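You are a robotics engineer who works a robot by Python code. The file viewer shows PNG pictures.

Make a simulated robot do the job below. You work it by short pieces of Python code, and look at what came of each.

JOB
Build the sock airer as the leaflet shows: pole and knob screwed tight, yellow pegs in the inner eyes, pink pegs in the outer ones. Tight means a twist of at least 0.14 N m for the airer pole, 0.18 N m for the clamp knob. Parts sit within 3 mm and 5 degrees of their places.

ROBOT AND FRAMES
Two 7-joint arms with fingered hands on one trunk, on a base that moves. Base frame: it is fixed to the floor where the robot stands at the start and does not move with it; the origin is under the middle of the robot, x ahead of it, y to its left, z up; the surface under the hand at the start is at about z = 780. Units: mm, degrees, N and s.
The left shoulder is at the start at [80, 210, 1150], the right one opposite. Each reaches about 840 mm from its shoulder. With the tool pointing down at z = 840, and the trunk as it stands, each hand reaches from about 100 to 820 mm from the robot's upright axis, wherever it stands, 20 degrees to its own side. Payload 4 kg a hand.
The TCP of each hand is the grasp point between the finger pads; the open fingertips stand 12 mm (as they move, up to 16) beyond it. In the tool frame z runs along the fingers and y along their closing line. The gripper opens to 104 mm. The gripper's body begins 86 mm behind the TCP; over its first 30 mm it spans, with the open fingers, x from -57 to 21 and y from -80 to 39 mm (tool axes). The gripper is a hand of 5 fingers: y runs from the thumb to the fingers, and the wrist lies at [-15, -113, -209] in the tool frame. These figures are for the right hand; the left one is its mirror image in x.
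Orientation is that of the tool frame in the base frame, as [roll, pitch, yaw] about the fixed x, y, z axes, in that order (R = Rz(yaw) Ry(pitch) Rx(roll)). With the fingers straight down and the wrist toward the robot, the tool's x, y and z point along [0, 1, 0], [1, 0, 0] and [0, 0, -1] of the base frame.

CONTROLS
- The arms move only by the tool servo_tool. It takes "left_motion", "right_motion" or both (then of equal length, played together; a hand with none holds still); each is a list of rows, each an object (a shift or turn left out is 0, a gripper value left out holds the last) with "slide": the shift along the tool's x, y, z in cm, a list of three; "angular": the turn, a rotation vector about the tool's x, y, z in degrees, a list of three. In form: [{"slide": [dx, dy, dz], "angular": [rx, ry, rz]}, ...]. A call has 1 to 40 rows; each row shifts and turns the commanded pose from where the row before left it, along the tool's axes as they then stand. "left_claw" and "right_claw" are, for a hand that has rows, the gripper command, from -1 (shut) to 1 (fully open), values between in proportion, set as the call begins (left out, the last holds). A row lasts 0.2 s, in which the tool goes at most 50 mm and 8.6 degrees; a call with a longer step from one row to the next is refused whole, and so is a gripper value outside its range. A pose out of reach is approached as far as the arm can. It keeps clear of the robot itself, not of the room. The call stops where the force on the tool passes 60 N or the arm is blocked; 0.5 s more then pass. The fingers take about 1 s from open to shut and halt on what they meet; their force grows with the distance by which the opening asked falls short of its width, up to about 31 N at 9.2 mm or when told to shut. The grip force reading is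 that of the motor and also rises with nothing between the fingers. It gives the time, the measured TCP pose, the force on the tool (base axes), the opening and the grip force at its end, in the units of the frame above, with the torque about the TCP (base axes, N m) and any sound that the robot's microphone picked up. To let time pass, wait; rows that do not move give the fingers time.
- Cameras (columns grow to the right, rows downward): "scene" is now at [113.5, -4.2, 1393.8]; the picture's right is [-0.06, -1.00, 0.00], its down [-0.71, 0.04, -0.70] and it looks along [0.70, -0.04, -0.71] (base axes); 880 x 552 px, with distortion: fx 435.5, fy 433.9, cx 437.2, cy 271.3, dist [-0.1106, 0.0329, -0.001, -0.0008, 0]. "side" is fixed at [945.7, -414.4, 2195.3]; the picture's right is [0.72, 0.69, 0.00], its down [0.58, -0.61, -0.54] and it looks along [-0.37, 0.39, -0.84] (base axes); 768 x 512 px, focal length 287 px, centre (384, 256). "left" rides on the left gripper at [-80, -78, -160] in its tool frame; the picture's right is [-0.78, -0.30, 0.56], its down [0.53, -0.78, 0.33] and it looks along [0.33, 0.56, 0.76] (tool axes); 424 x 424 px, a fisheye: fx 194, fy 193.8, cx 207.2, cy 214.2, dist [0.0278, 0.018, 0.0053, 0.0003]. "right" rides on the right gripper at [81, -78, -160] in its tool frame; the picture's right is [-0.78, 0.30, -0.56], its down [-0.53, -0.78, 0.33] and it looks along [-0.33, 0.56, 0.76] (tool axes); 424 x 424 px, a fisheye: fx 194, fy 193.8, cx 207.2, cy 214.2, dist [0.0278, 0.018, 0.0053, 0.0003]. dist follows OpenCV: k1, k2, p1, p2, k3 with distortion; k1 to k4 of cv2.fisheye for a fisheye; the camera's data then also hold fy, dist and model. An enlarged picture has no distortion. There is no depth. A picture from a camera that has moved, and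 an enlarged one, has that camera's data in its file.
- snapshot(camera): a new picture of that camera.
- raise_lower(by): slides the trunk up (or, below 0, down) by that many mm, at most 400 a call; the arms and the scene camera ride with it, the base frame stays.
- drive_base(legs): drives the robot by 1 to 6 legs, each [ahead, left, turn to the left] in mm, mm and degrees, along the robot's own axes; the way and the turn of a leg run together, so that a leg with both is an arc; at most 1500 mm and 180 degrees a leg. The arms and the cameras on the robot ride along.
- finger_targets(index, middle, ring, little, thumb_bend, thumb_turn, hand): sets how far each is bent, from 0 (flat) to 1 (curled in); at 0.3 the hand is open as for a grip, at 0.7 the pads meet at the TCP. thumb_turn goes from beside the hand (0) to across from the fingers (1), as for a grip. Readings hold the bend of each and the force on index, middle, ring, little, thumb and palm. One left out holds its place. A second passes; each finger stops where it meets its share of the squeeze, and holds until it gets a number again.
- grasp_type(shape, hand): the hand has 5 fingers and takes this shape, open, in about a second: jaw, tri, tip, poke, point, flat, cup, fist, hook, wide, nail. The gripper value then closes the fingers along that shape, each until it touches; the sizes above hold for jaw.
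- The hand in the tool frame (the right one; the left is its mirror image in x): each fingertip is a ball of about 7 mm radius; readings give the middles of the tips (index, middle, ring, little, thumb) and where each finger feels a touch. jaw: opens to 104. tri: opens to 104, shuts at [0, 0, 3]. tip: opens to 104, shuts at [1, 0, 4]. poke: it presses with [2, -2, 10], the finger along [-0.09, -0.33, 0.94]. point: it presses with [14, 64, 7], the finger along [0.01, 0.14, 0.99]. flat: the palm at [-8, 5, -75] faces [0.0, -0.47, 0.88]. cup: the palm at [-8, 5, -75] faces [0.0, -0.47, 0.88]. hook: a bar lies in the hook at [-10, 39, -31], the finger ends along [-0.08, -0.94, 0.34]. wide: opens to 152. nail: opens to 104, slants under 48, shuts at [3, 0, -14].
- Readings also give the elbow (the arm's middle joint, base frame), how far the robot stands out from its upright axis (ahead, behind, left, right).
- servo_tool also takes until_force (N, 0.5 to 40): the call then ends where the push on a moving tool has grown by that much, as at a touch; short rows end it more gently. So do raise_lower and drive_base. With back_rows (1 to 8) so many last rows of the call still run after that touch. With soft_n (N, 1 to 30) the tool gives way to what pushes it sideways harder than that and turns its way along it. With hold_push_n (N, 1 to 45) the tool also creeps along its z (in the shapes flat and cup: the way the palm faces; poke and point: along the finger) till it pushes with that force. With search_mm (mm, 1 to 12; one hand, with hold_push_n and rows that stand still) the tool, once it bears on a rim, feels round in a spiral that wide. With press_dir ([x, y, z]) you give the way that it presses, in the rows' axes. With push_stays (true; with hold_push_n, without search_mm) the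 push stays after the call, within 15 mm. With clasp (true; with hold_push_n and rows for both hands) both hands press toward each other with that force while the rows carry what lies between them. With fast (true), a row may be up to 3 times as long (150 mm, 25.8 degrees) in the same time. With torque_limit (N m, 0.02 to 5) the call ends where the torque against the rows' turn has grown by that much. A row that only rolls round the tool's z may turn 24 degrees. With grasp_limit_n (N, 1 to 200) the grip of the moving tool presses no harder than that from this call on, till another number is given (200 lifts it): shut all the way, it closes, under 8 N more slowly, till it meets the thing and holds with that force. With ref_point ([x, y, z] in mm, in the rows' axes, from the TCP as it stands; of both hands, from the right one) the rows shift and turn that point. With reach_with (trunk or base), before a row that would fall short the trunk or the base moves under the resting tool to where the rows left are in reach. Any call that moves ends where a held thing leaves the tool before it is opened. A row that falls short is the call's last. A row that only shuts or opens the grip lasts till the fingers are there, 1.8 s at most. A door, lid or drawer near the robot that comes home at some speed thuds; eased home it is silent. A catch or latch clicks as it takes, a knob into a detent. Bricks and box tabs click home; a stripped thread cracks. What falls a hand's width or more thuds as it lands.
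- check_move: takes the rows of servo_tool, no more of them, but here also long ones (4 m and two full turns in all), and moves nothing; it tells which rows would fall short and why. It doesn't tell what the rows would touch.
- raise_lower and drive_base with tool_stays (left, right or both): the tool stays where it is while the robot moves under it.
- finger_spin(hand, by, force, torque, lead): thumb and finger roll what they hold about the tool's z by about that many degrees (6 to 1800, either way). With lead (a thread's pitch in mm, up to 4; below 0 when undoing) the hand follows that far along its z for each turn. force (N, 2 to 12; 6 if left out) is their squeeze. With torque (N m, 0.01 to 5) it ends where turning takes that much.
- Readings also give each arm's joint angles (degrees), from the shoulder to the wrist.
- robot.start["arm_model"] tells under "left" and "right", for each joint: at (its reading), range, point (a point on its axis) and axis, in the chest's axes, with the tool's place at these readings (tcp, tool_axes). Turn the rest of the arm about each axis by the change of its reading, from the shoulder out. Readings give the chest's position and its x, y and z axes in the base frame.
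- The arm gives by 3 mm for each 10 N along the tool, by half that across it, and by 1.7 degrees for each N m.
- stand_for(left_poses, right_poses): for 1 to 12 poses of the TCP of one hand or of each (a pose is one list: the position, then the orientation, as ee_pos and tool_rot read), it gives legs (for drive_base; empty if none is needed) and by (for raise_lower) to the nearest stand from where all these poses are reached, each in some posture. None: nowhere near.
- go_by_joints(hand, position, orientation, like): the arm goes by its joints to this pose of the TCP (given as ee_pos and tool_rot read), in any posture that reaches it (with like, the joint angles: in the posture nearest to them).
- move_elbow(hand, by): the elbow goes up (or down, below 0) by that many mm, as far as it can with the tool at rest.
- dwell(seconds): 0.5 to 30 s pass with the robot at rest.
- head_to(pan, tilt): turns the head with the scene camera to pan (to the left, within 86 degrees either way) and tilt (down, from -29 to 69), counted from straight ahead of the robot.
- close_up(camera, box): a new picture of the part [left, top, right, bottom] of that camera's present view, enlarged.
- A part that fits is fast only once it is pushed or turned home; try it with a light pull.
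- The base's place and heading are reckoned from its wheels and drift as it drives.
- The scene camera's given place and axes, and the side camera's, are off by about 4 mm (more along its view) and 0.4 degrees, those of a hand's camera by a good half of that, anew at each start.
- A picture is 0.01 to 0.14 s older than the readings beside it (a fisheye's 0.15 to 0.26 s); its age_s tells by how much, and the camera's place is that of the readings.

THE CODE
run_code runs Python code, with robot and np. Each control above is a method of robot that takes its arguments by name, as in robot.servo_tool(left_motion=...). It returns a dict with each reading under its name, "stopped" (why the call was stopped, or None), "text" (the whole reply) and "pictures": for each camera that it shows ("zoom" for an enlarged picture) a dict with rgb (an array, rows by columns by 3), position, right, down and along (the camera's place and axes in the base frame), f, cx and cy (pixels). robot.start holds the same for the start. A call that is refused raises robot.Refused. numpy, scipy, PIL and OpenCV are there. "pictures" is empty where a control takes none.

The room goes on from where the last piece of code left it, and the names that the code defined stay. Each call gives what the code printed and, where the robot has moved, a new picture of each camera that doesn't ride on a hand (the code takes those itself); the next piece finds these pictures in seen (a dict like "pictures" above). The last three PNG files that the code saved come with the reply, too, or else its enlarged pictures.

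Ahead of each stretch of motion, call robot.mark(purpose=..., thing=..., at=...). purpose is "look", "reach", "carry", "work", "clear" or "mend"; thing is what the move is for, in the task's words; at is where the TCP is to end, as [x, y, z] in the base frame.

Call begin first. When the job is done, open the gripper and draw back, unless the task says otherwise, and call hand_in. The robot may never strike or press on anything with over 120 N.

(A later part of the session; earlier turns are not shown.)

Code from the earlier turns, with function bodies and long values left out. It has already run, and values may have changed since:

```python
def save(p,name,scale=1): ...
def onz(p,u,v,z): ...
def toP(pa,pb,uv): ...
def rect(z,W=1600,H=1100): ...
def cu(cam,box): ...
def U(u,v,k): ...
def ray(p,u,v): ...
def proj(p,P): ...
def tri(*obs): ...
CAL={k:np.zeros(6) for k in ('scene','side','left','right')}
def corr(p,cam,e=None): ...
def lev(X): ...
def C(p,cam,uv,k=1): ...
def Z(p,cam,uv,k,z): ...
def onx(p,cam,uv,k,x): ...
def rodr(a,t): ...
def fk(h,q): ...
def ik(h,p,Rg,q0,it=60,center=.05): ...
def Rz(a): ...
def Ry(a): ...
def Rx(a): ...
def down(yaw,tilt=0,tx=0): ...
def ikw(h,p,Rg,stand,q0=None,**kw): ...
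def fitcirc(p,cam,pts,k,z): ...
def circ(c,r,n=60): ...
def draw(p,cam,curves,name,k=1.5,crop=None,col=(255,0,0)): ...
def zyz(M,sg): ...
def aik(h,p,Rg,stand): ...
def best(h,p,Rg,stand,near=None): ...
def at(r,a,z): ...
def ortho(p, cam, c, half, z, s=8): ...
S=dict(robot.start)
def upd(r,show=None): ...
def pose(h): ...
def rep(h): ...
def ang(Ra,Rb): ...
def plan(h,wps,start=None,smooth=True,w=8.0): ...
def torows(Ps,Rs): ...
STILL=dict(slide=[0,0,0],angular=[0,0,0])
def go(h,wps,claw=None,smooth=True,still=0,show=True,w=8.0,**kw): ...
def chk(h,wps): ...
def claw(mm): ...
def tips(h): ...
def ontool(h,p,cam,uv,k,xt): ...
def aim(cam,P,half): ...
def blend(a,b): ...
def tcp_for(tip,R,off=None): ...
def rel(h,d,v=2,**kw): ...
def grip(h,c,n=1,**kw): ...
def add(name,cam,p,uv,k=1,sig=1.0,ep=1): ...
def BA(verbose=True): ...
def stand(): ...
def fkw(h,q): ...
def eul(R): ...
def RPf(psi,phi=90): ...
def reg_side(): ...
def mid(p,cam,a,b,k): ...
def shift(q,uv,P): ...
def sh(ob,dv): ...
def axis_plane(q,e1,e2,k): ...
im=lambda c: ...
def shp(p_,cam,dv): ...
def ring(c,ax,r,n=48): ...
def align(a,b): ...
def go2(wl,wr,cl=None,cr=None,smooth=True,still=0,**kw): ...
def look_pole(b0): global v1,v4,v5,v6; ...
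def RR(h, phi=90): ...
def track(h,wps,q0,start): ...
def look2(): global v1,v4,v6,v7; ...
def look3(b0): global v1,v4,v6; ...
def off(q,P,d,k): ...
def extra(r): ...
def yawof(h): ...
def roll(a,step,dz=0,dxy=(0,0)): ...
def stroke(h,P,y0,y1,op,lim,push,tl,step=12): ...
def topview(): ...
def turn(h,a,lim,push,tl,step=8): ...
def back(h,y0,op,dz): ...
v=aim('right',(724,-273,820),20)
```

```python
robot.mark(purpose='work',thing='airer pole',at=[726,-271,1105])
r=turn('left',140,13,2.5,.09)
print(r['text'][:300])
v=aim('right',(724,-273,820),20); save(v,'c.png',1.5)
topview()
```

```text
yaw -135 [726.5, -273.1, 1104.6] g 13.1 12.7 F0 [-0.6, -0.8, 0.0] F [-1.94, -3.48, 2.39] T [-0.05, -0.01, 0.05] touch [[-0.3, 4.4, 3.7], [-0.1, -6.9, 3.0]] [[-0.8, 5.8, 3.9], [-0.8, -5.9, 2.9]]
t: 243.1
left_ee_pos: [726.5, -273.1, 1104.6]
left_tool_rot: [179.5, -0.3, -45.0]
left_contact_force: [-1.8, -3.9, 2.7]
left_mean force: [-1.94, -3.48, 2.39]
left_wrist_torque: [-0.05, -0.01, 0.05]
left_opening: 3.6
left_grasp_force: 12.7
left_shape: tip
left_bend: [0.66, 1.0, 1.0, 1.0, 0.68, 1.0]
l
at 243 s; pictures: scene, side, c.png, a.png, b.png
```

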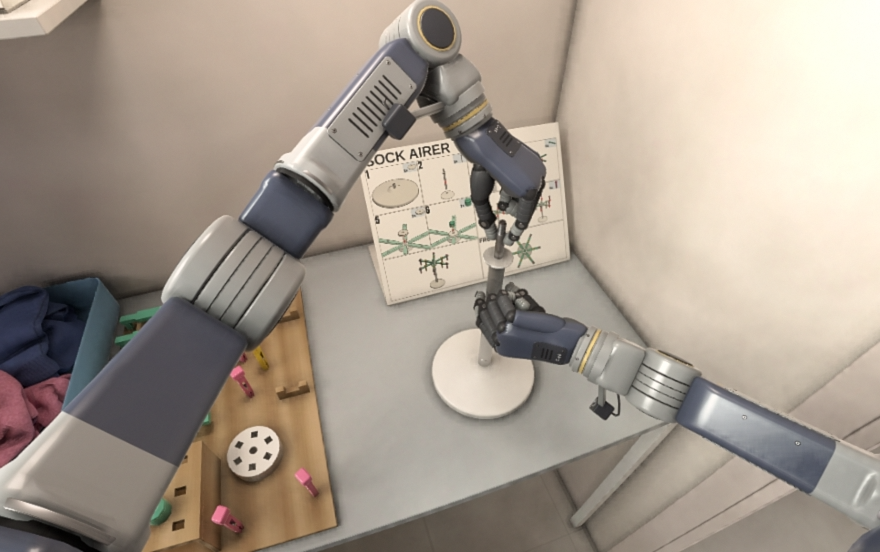

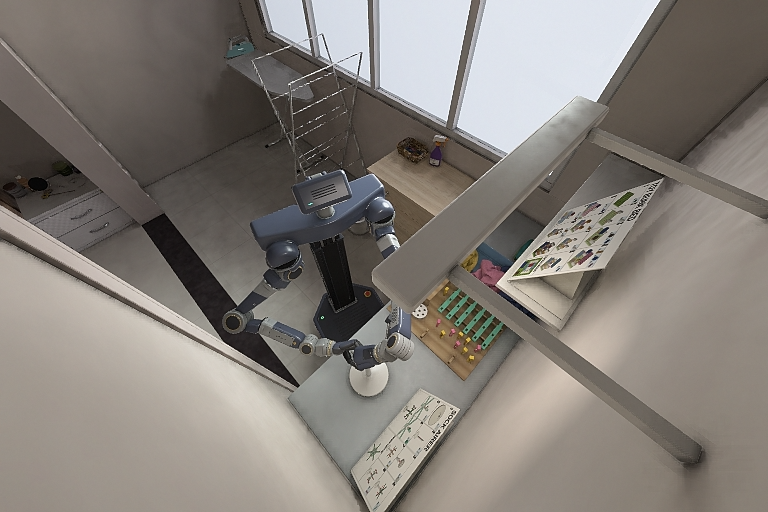

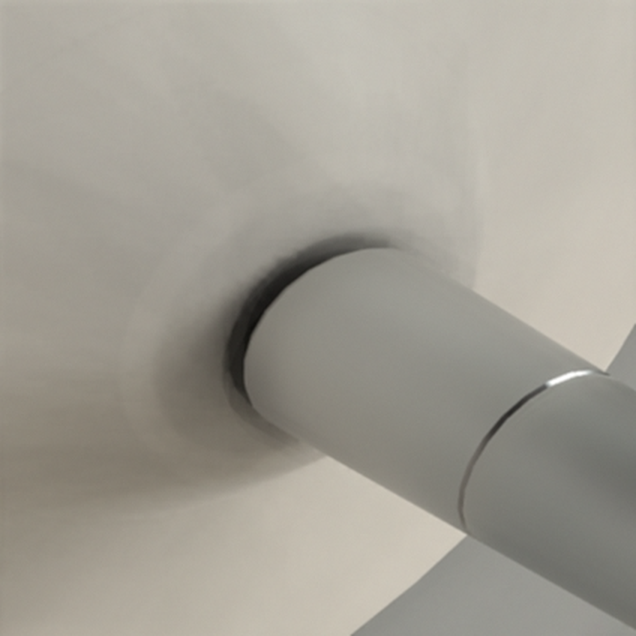

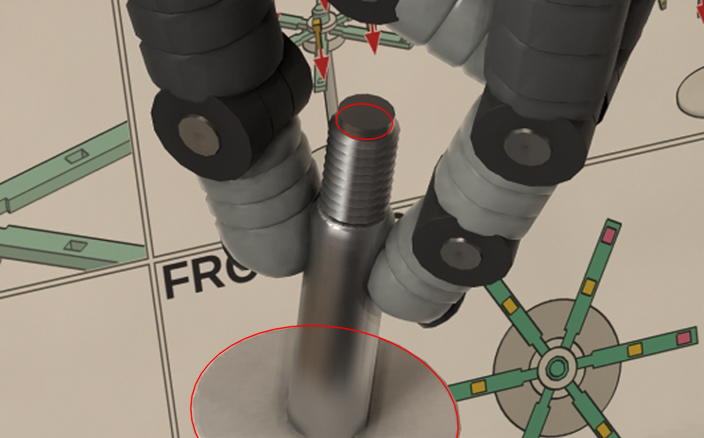

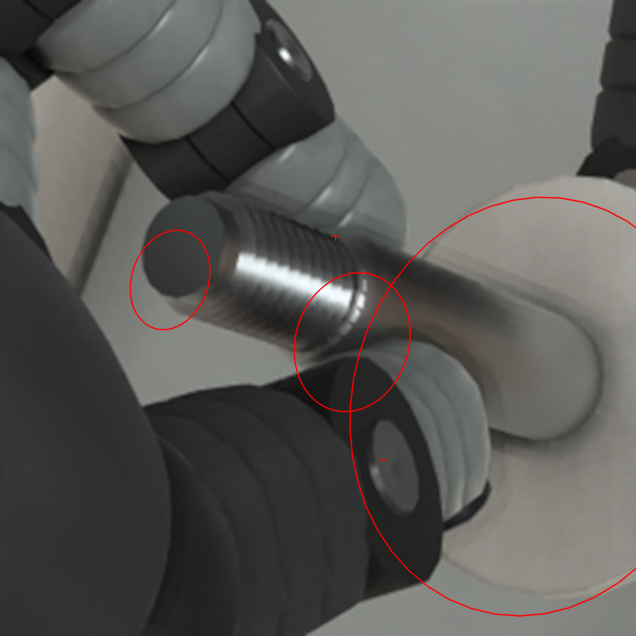

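```python
def turn2(h,a,lim,push,tl,d=(0,0),step=8):
    r=upd(robot.servo_tool(**{h+'_motion':[STILL],h+'_claw':-1},grasp_limit_n=lim)); g=S[h+'_grasp_force']; f0=S[h+'_contact_force']; t0=r.get(h+'_touch')
    p,R=pose(h); rows=roll(a,step); Rk=R.copy()
    for w in rows:
        fr=w['angular'][2]/a
        w['slide']=[float(x) for x in (Rk.T@np.array([d[0],d[1],0.])*fr/10)]
        Rk=Rk@Rz(w['angular'][2])
    r=upd(robot.servo_tool(**{h+'_motion':[STILL]+rows+[STILL]*2},hold_push_n=push,torque_limit=tl))
    print('yaw',round(yawof(h)),S[h+'_ee_pos'],'g',g,S[h+'_grasp_force'],'F0',f0,'F',r.get(h+'_mean force'),'T',S[h+'_wrist_torque'],'touch',t0 and [t0[0],t0[4]],r.get(h+'_touch') and [r[h+'_touch'][0],r[h+'_touch'][4]])
    return r
print(Rz(90).round(2))
back('left',5,30,0.3)
r=turn2('left',140,13,2.5,.09,d=(-.6,-1.2))
v=aim('right',(724,-273,820),20); save(v,'c.png',1.5)
topview()
```

```text
[[ 0. -1.  0.]
 [ 1.  0.  0.]
 [ 0.  0.  1.]]
back [727.2, -270.2, 1103.6] [-179.7, -0.1, 95.3]
yaw -135 [725.6, -273.8, 1102.9] g 13.3 12.7 F0 [0.7, 0.9, 0.7] F [-0.24, -4.15, 1.55] T [0.0, 0.01, 0.03] touch [[-1.3, 3.4, 4.4], [-0.6, -8.9, 3.1]] [[-2.8, 3.9, 3.8], [-3.6, -8.5, 1.9]]
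at 254 s; pictures: scene, side, c.png, a.png, b.png
```

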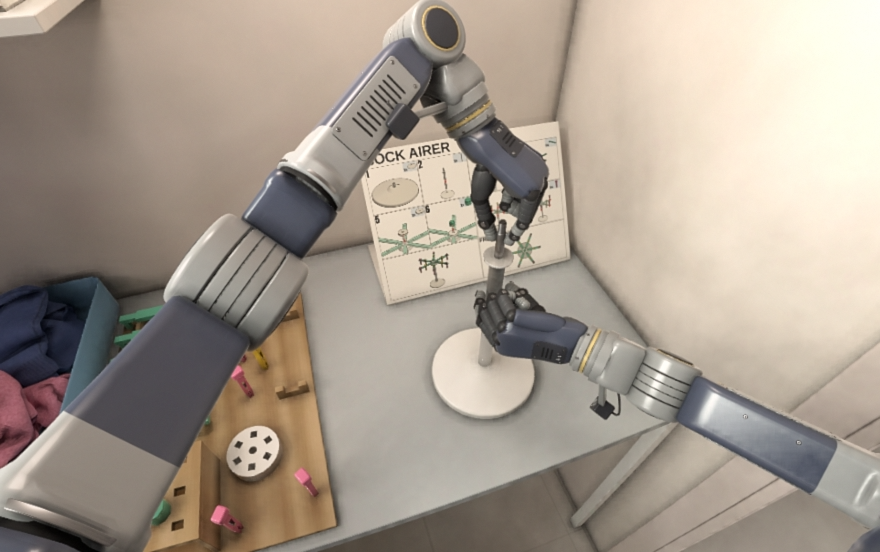

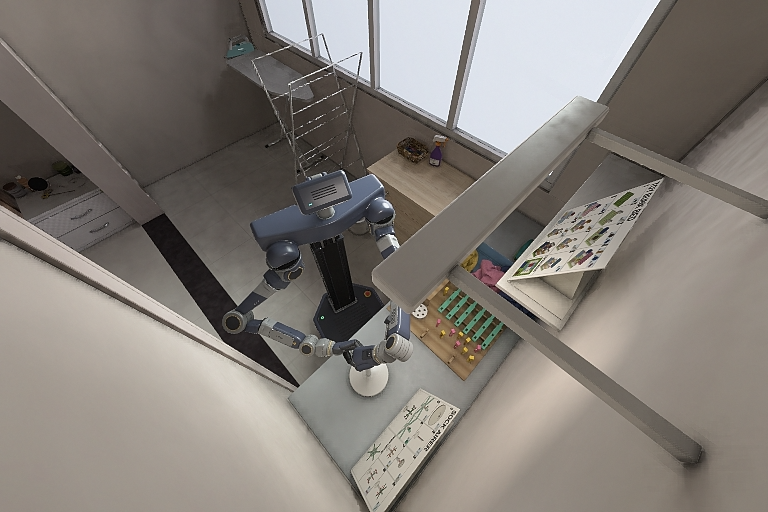

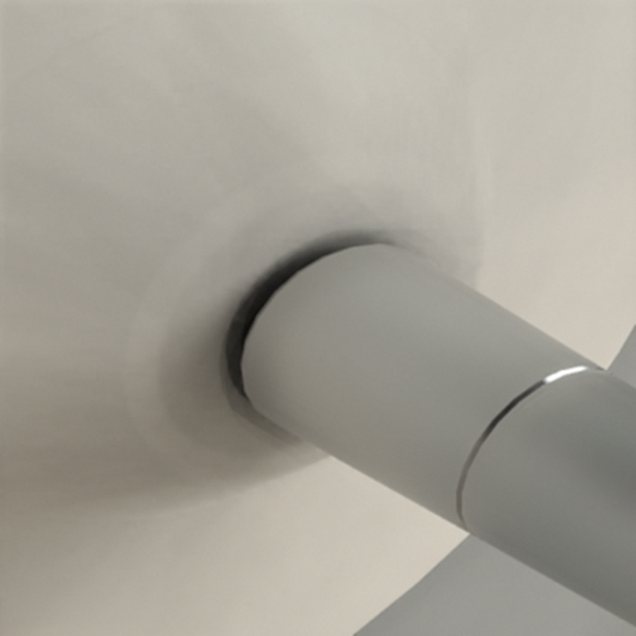

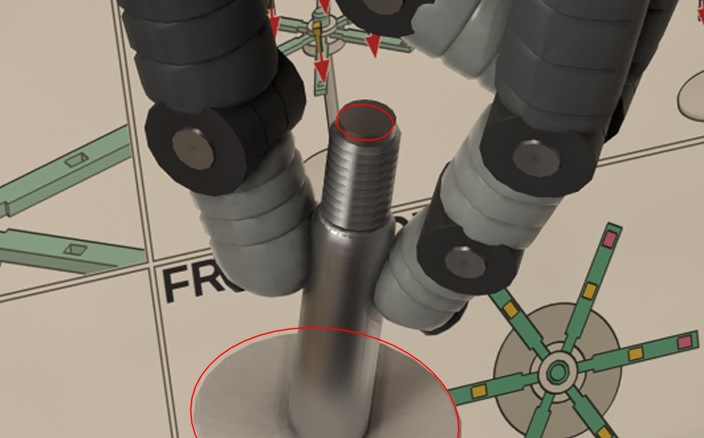

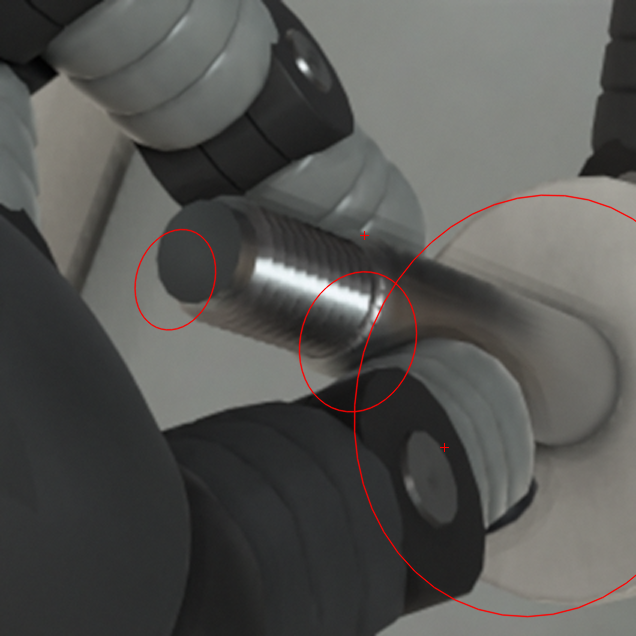

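```python
def back2(h,y0,op,dz,d=(0,0)):
    p,R=pose(h); v=R.T@np.array([d[0],d[1],dz])/10
    rows=[STILL,dict(slide=[float(x) for x in v],angular=[0,0,0])]+roll(yawof(h)-y0,14)+[STILL]
    r=upd(robot.servo_tool(**{h+'_motion':rows,h+'_claw':claw(op)})); print('back',S[h+'_ee_pos'],S[h+'_tool_rot']); return r
back2('left',5,30,1.2,d=(-0.3,1.2))
r=turn2('left',140,13,2.5,.09,d=(-1.0,-0.6))
v=aim('right',(724,-273,820),20); save(v,'c.png',1.5)
topview()
```

```text
back [726.6, -269.3, 1101.3] [-179.8, -0.1, 95.4]
yaw -135 [725.0, -267.7, 1097.1] g 5.9 13.2 F0 [-0.6, -1.1, 0.5] F [-0.59, 1.1, 1.68] T [0.04, 0.01, -0.02] touch [[-1.6, 4.6, 4.7], [-1.3, -7.3, 2.6]] [None, None]
at 266 s; pictures: scene, side, c.png, a.png, b.png
```

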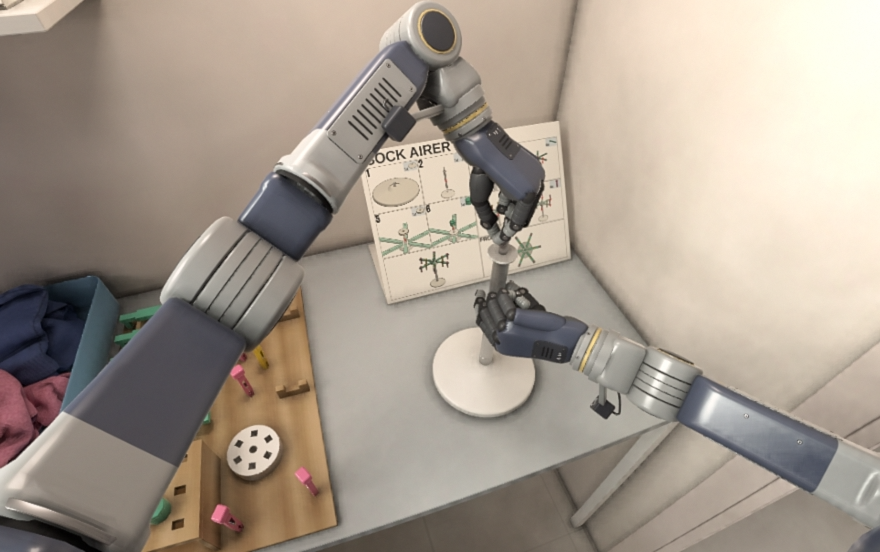

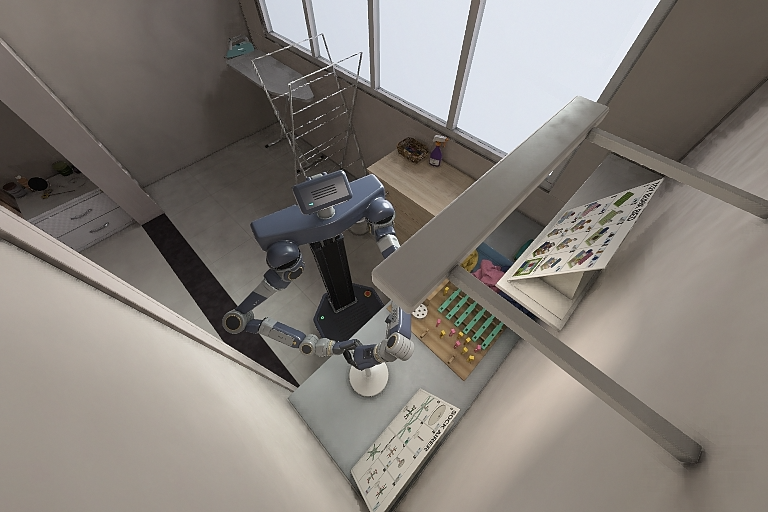

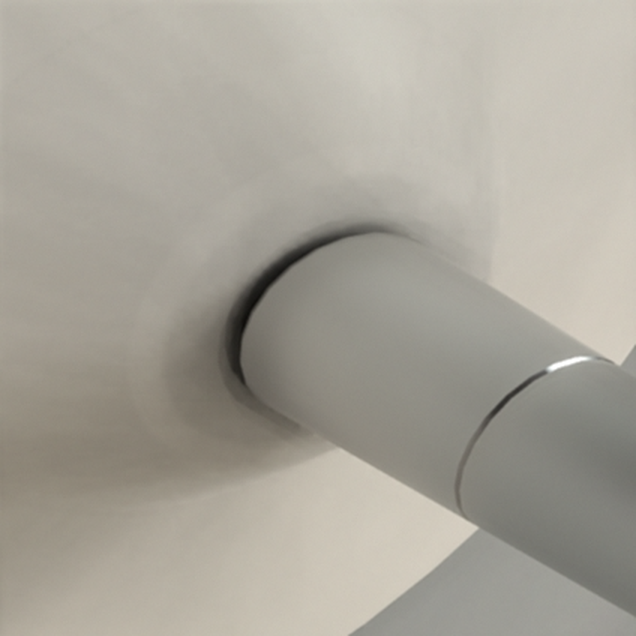

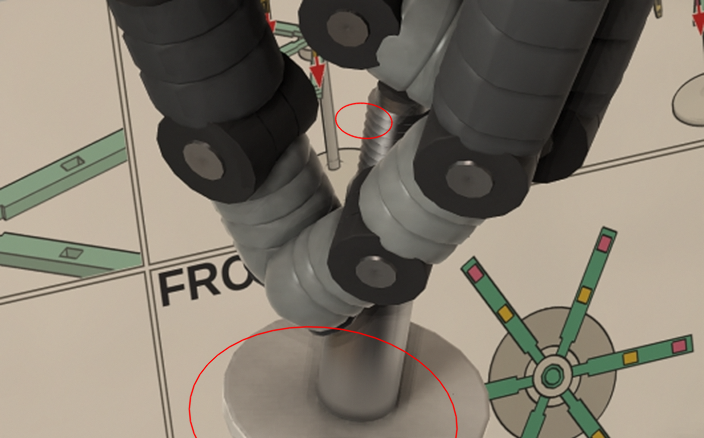

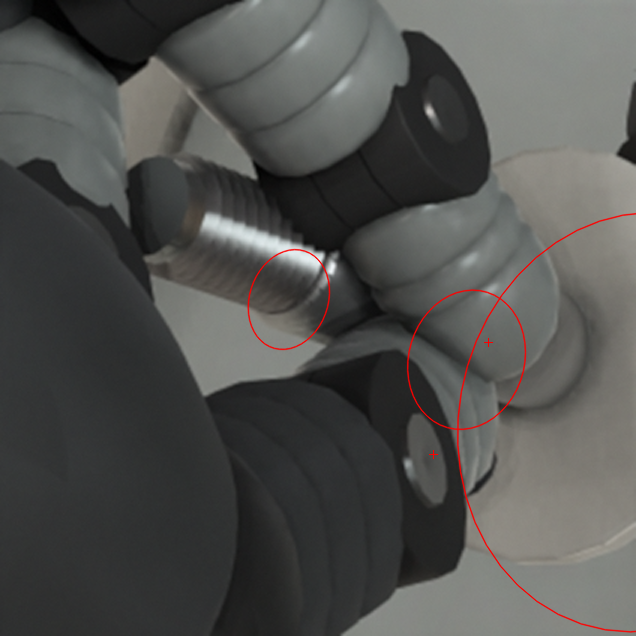

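```python
robot.mark(purpose='clear',thing='airer pole',at=[725,-268,1150])
p,R=pose('left')
grip('left',claw(40),2)
go('left',[(p+[0,0,8],None,3),(p+[0,0,55],None,15)],claw=claw(40))
v=aim('right',(724,-273,820),20); save(v,'c.png',1.5)
topview()
```

```text
left p [725.6, -269.0, 1098.8] r [179.7, 0.2, -44.9] F [2.7, -1.1, 3.5] T [0.01, 0.06, 0.03] open 41.3 g 0.1 q [-13.4, 86.0, -39.5, 32.9, 81.3, -103.8, -72.8] cz 1222.5
left p [723.8, -270.6, 1151.0] r [179.7, 0.4, -44.9] F [-0.4, 1.0, -0.5] T [0.0, 0.02, -0.02] open 40.7 g 0.1 q [-15.4, 93.2, -37.8, 27.4, 81.5, -107.4, -71.9] cz 1222.5
at 270 s; pictures: scene, side, c.png, a.png, b.png
```

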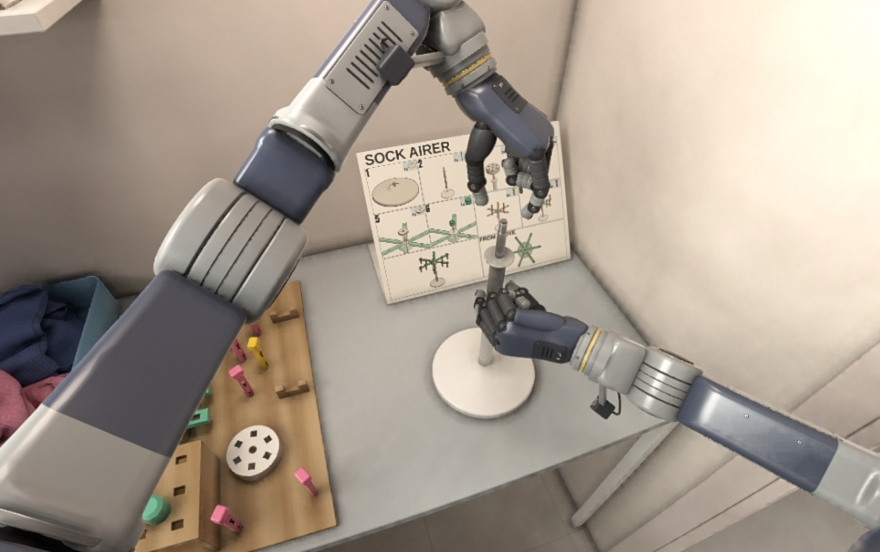

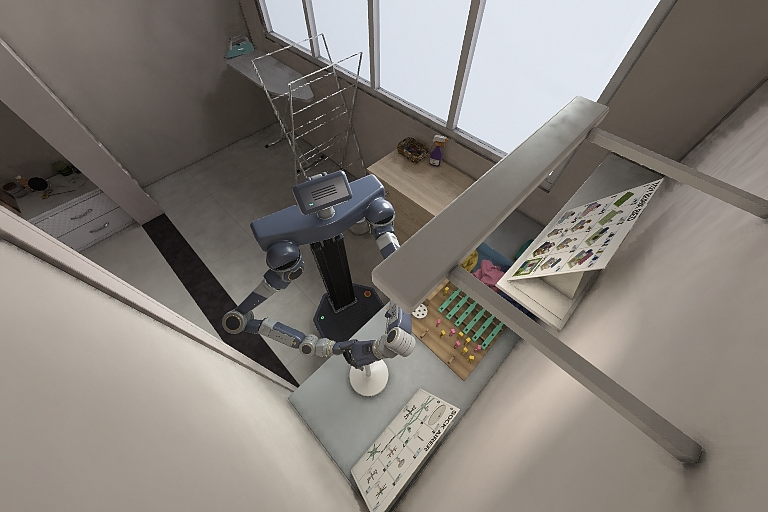

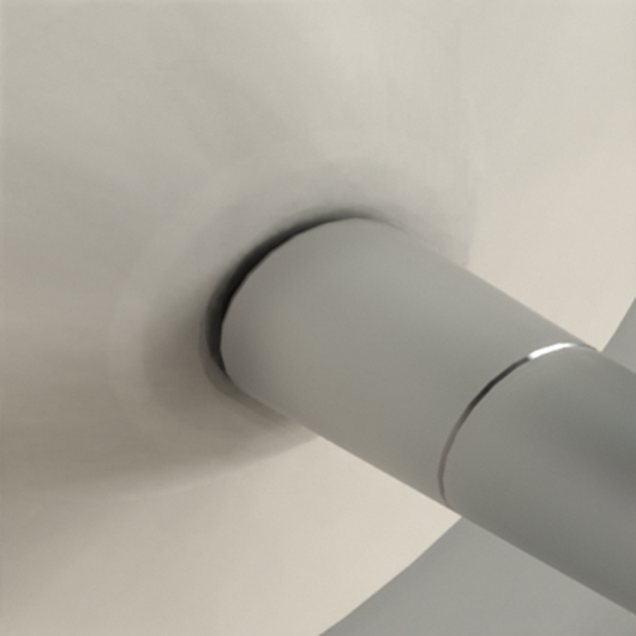

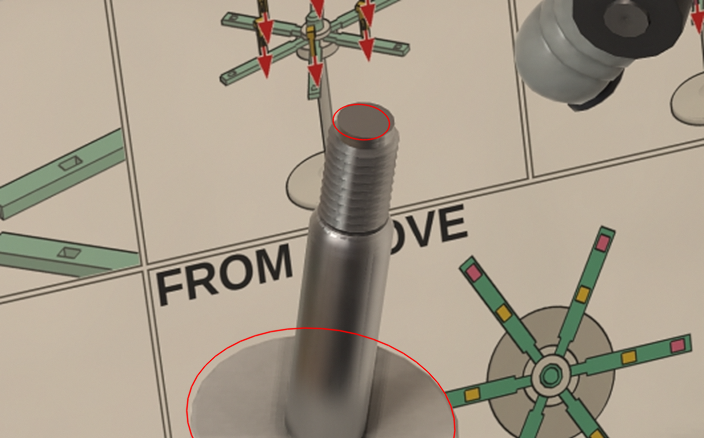

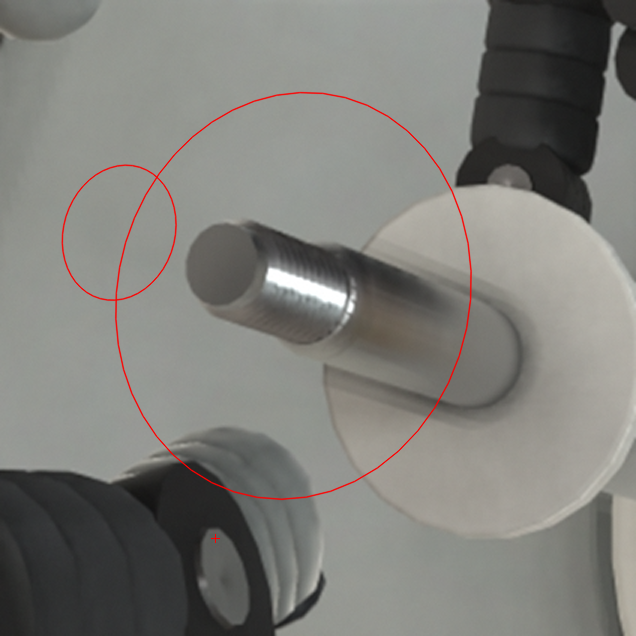

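```python
pr,Rr=pose('right'); print(pr,Rr.round(2),S['right_joint angles'],S['right_elbow'])
for hd in [20,-30,-45,-60,-75]:
    print(hd,end=' '); chk('right',[(pr,RR(hd),10)])
v=aim('right',pr,45); draw(v,'right',[ring(pr+Rr@[x,0,3.5],Rr[:,0],11) for x in (-20,0,20)]+[t for t in tips('right')[[0,4]]],'a.png',1.5)
v=aim('left',pr,35); draw(v,'left',[ring(pr+Rr@[x,0,3.5],Rr[:,0],11) for x in (-20,0,20)]+[t for t in tips('right')[[0,4]]],'b.png',1.5)
print(CAL)
```

```text
[ 717.8 -271.6 1000.5] [[-0. -0.  1.]
 [-0.  1.  0.]
 [-1. -0. -0.]] [76.7, 61.4, -115.6, 105.2, 7.5, 17.1, -43.9] [248.5, -524.1, 1081.8]
20 5 every row is in reach
right fingertips at the last pose, as now bent (base frame): [[715.0, -250.0, 1000.0], [676.0, -291.0, 1010.0], [669.0, -297.0, 1026.0], [664.0, -301.0, 1037.0], [729.0, -292.0, 1001.0]]
-30 6 every row is in reach
right fingertips at the last pose, as now bent (base frame): [[733.0, -255.0, 1000.0], [676.0, -252.0, 1009.0], [667.0, -250.0, 1025.0], [661.0, -248.0, 1036.0], [710.0, -293.0, 1001.0]]
-45 8 every row is in reach
right fingertips at the last pose, as now bent (base frame): [[737.0, -259.0, 1000.0], [683.0, -241.0, 1009.0], [674.0, -237.0, 1025.0], [669.0, -234.0, 1036.0], [705.0, -290.0, 1001.0]]
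-60 10 every row is in reach
right fingertips at the last pose, as now bent (base frame): [[740.0, -264.0, 1000.0], [692.0, -233.0, 1009.0], [685.0, -227.0, 1025.0], [680.0, -222.0, 1036.0], [700.0, -286.0, 1001.0]]
-75 12 every row is in reach
right fingertips at the last pose, as now bent (base frame): [[741.0, -270.0, 1001.0], [703.0, -227.0, 1009.0], [698.0, -219.0, 1025.0], [694.0, -214.0, 1036.0], [697.0, -280.0, 1000.0]]
{'scene': array([-1.7,  3.6,  4.8,  0.1,  0.2,  0.2]), 'side': array([ 6.3, -2. , -0.3,  0.2,  0. , -0.1]), 'left': array([ 0.6, -1.1, -1.6,  0. , -0.1, -0.1]), 'right': array([-0.4, -0.3, -1.8,  0. , -0. , -0. ]), 'none': array([0., 0., 0., 0., 0., 0.])}
at 270 s; pictures: scene, side, a.png, b.png
```

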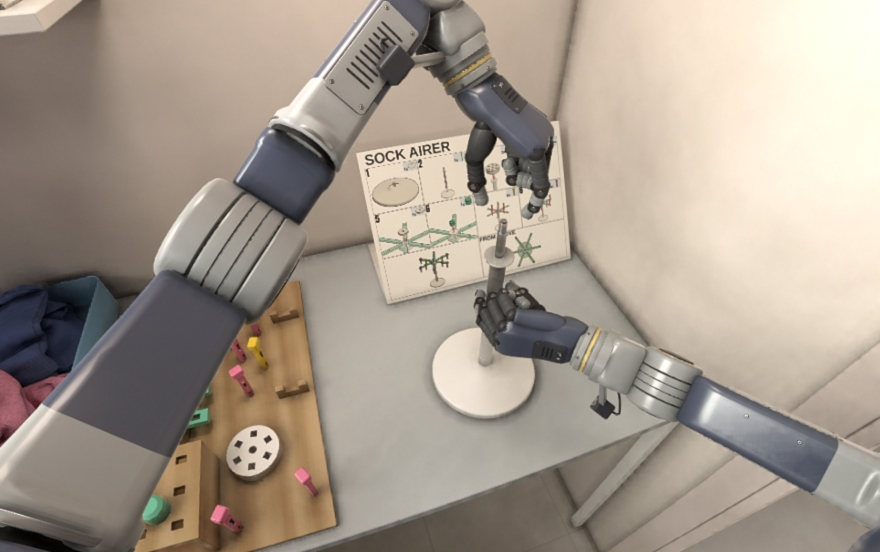

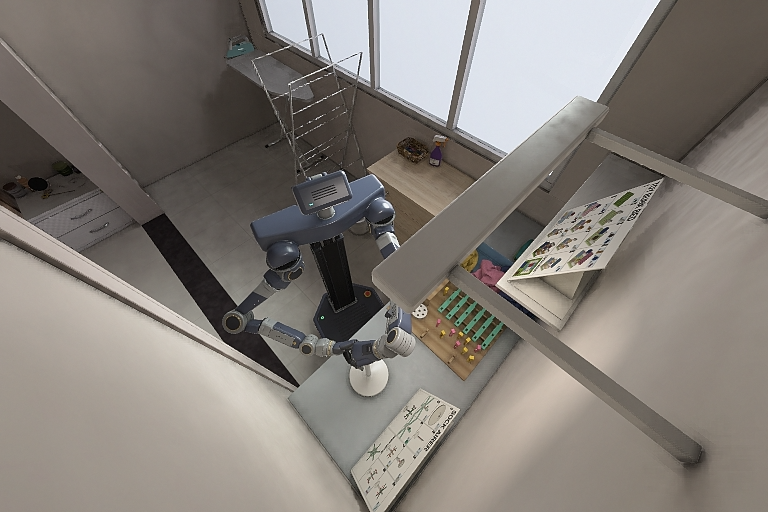

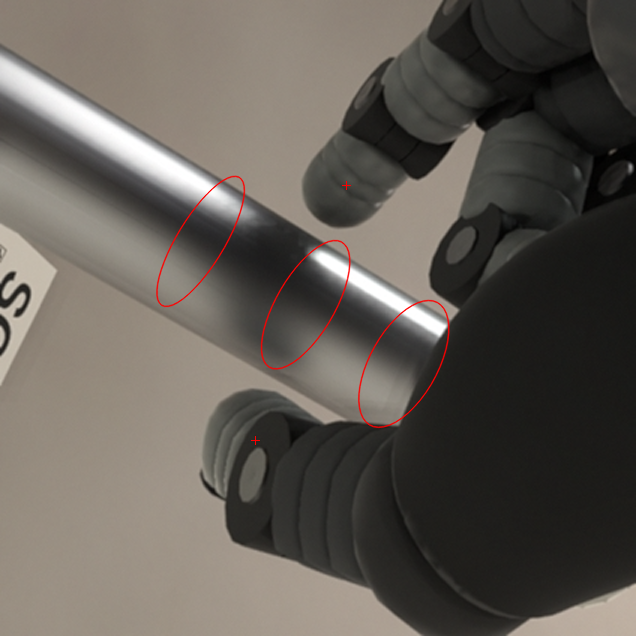

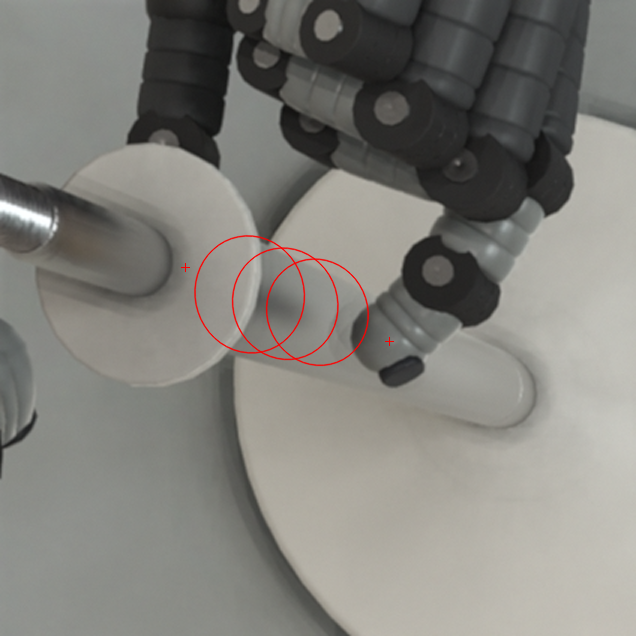

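```python
pr,Rr=pose('right')
for q,e,m,E in track('right',[(pr,RR(-70),10)],S['right_joint angles'],(pr,Rr))[::2]: print(np.round(q),round(m),E.round())
robot.mark(purpose='work',thing='airer pole',at=[719,-272,1000])
r=upd(robot.servo_tool(right_motion=[dict(slide=[0,0,.12],angular=[0,0,0]),STILL,STILL],right_claw=-1,grasp_limit_n=18)); rep('right'); print(r.get('right_touch'),r.get('right_mean force'))
```

```text
[  77.   61. -115.  105.    6.   17.  -42.] 30 [ 249. -522. 1083.]
[  81.   52. -115.  110.    1.    6.  -45.] 26 [ 230. -495. 1044.]
[  93.   31. -122.  115.  -14.  -11.  -50.] 14 [ 208. -406.  969.]
[  86.   24. -125.  114.  -54.  -34.  -19.] 21 [ 235. -382.  951.]
[  64.   14. -110.  108.  -66.  -54.  -16.] 37 [ 273. -340.  932.]
[ 71. -19. -99.  99. -96. -42. -18.] 36 [ 248. -164.  936.]
right p [719.1, -272.2, 999.7] r [-165.5, 87.8, -165.3] F [-0.8, 1.2, 0.1] T [-0.02, -0.02, -0.01] open 15.2 g 18.1 q [76.5, 61.4, -115.5, 104.9, 7.5, 17.3, -43.8] cz 1222.5
[[-0.3, 10.7, 3.7], None, None, None, [-0.6, -11.1, 4.3]] [-0.26, 0.96, 0.13]
at 271 s; pictures: scene, side
```

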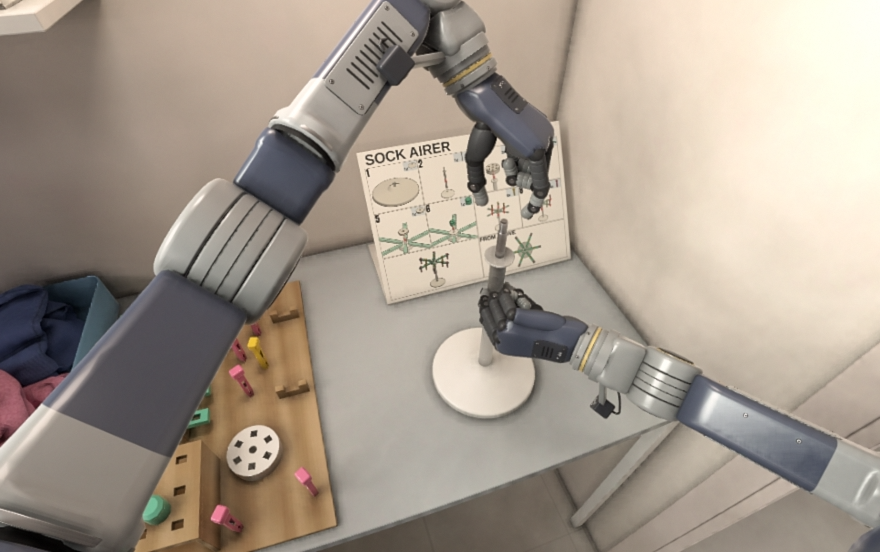

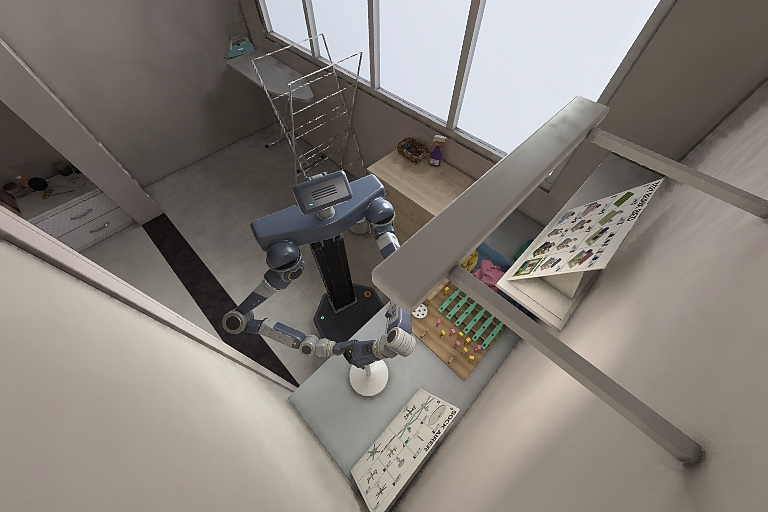

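```python
def hturn(a,step,tl=None,zt=4,**kw):
    n=int(np.ceil(abs(a)/step)); wts=np.array([.5]+[1]*(n-1)+[.5]); wts=wts/wts.sum()
    rows=[dict(slide=[0,0,0],angular=[float(a*w_),0,0]) for w_ in wts]+[STILL]*2
    if tl: kw['torque_limit']=tl
    r=upd(robot.servo_tool(right_motion=rows,ref_point=[0,0,zt],**kw)); rep('right'); p,R=pose('right')
    print('heading',np.degrees(np.arctan2(R[1,2],R[0,2])).round(1),r.get('right_touch'),r.get('right_mean force'),S['right_elbow'],[l for l in r['text'].split('\n') if 'sound' in l or 'stop' in l])
    return r
r=hturn(55,3,.18)
v=aim('right',(724,-273,820),20); save(v,'c.png',1.5)
```

```text
right p [721.4, -267.1, 1000.6] r [-111.3, 87.8, -166.0] F [2.5, 2.8, 0.7] T [0.01, 0.0, 0.02] open 13.6 g 18.1 q [102.0, 3.3, -140.5, 108.0, -68.9, -44.8, -25.3] cz 1222.0
heading -54.7 [[0.0, 10.6, 5.0], None, None, None, [1.4, -10.5, 4.3]] [1.64, 3.03, -0.27] [247.1, -276.9, 922.6] []
at 276 s; pictures: scene, side, c.png
```

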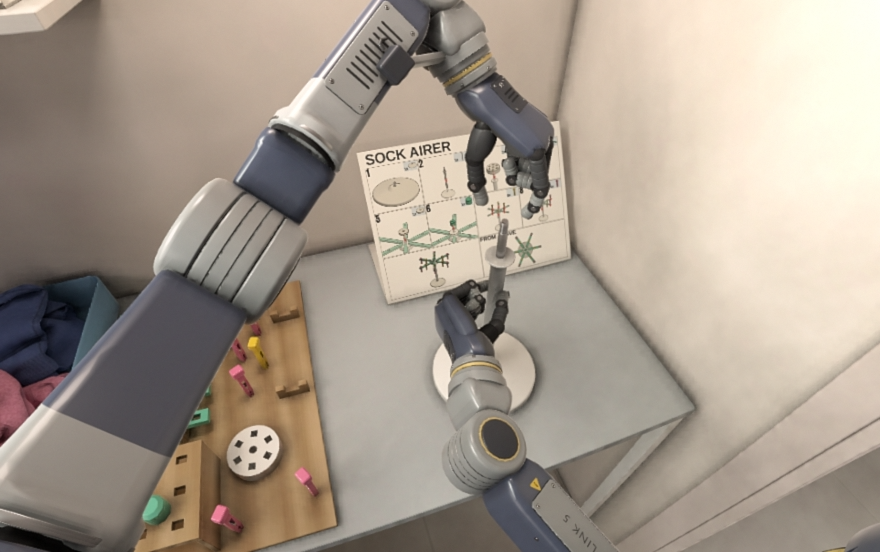

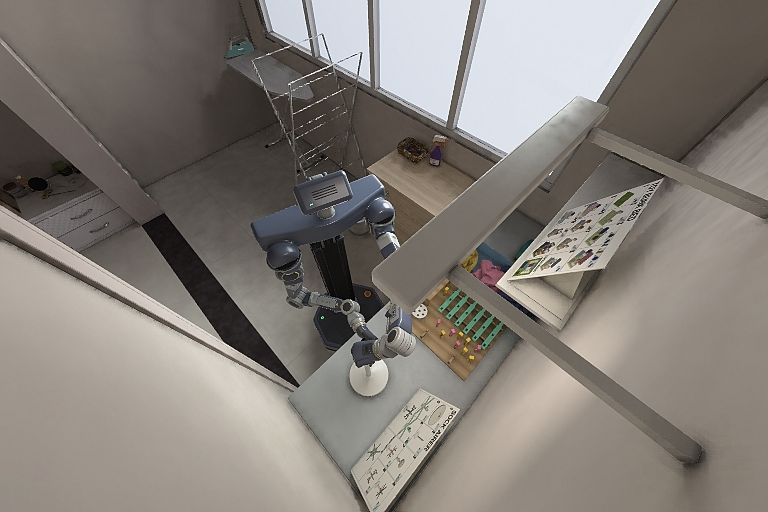

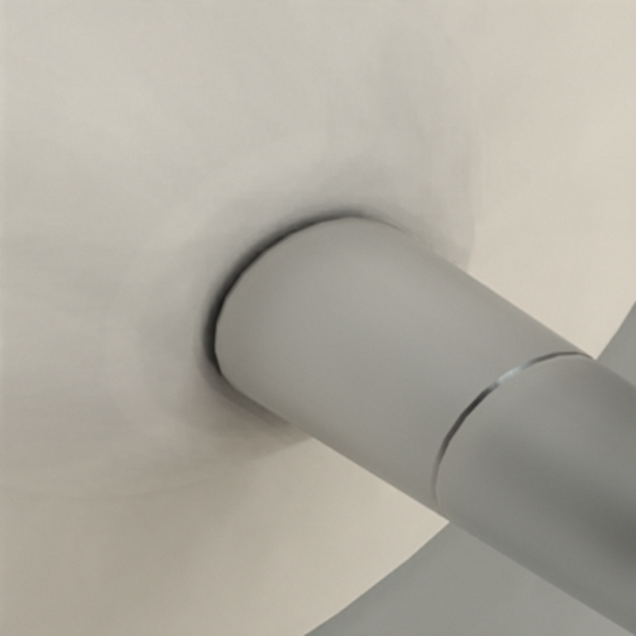

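```python
def hback(a,op=32,step=7):
    n=int(np.ceil(abs(a)/step)); wts=np.array([.5]+[1]*(n-1)+[.5]); wts=wts/wts.sum()
    rows=[STILL]+[dict(slide=[0,0,0],angular=[float(-a*w_),0,0]) for w_ in wts]+[STILL]
    r=upd(robot.servo_tool(right_motion=rows,ref_point=[0,0,4],right_claw=claw(op))); rep('right'); print(S['right_elbow'])
def hgrip(lim=18):
    r=upd(robot.servo_tool(right_motion=[STILL],right_claw=-1,grasp_limit_n=lim)); print('grip',r.get('right_touch'),S['right_contact_force'],S['right_wrist_torque'],S['right_opening'])
hback(57); hgrip()
r=hturn(62,3.5,.18)
v=aim('right',(724,-273,820),20); save(v,'c.png',1.5)
```

```text
right p [718.6, -271.2, 1000.8] r [-158.6, 87.6, -156.4] F [0.4, 0.3, 0.6] T [0.02, 0.02, 0.01] open 34.4 g 0.1 q [79.2, 55.8, -110.8, 103.9, -21.7, 20.9, -18.2] cz 1221.3
[235.7, -505.9, 1057.9]
grip [[0.7, 10.6, 4.0], None, None, None, [-0.2, -10.1, 2.7]] [0.6, 1.0, -0.3] [0.0, 0.01, 0.02] 19.2
right p [720.9, -267.7, 1000.0] r [-97.6, 87.6, -157.5] F [0.4, 2.5, 0.3] T [0.03, 0.0, 0.04] open 18.9 g 18.2 q [83.1, -1.7, -121.7, 104.6, -75.1, -48.7, -24.0] cz 1222.4
heading -59.9 [[0.9, 11.3, 4.2], None, None, None, [0.4, -10.2, 3.0]] [-0.47, 2.37, -0.06] [258.1, -255.6, 921.6] []
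at 285 s; pictures: scene, side, c.png
```

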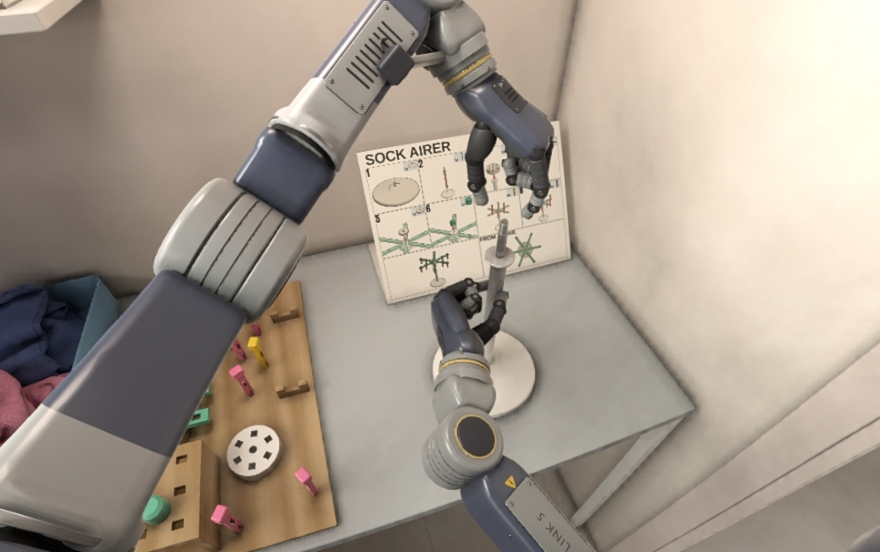

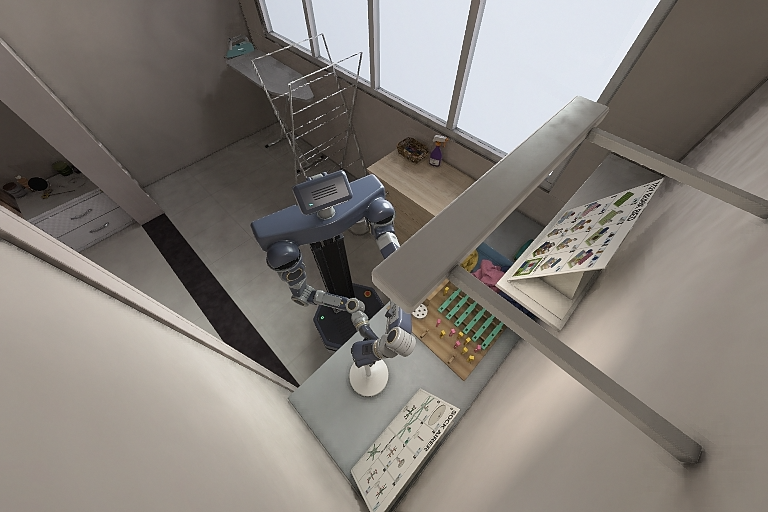

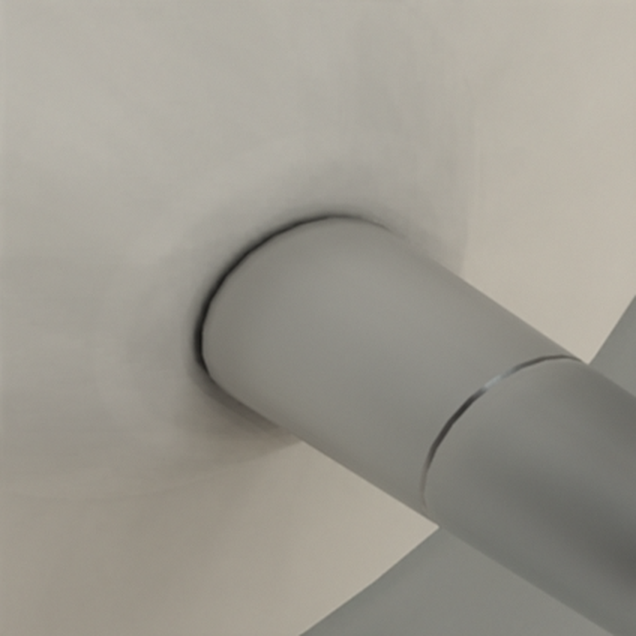

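```python
for k in range(2):
    hback(63); hgrip()
    r=hturn(63,3.5,.18)
    if r['stopped'] or abs(S['right_wrist_torque'][2])>.1: break
v=aim('right',(724,-273,820),20); save(v,'c.png',1.5)
```

```text
right p [720.6, -271.8, 999.9] r [-167.5, 87.9, -164.2] F [-0.2, 0.2, -0.1] T [0.01, 0.0, 0.0] open 34.4 g 0.0 q [80.2, 52.7, -108.6, 102.6, -30.4, 24.5, -11.2] cz 1222.8
[230.6, -493.6, 1043.2]
grip [[0.6, 11.1, 2.7], None, None, None, [-0.2, -9.9, 2.8]] [0.2, -0.4, 1.0] [0.03, 0.0, 0.03] 18.4
STOPPED: stopped in row 16 (right hand): the torque grew by the amount asked; the commanded pose is now the measured one
right p [720.5, -266.8, 1000.8] r [-116.4, 87.9, -164.0] F [-0.6, 1.1, 2.2] T [0.06, -0.02, 0.14] open 17.2 g 17.9 q [83.2, 13.0, -123.8, 111.4, -60.3, -42.3, -23.9] cz 1222.4
heading -47.6 [[0.8, 9.6, 4.6], None, None, None, [0.3, -10.7, 3.2]] None [249.3, -333.5, 930.1] ['stopped in row 16 (right hand): the torque grew by the amount asked; the commanded pose is now the measured one']
at 295 s; pictures: scene, side, c.png
```

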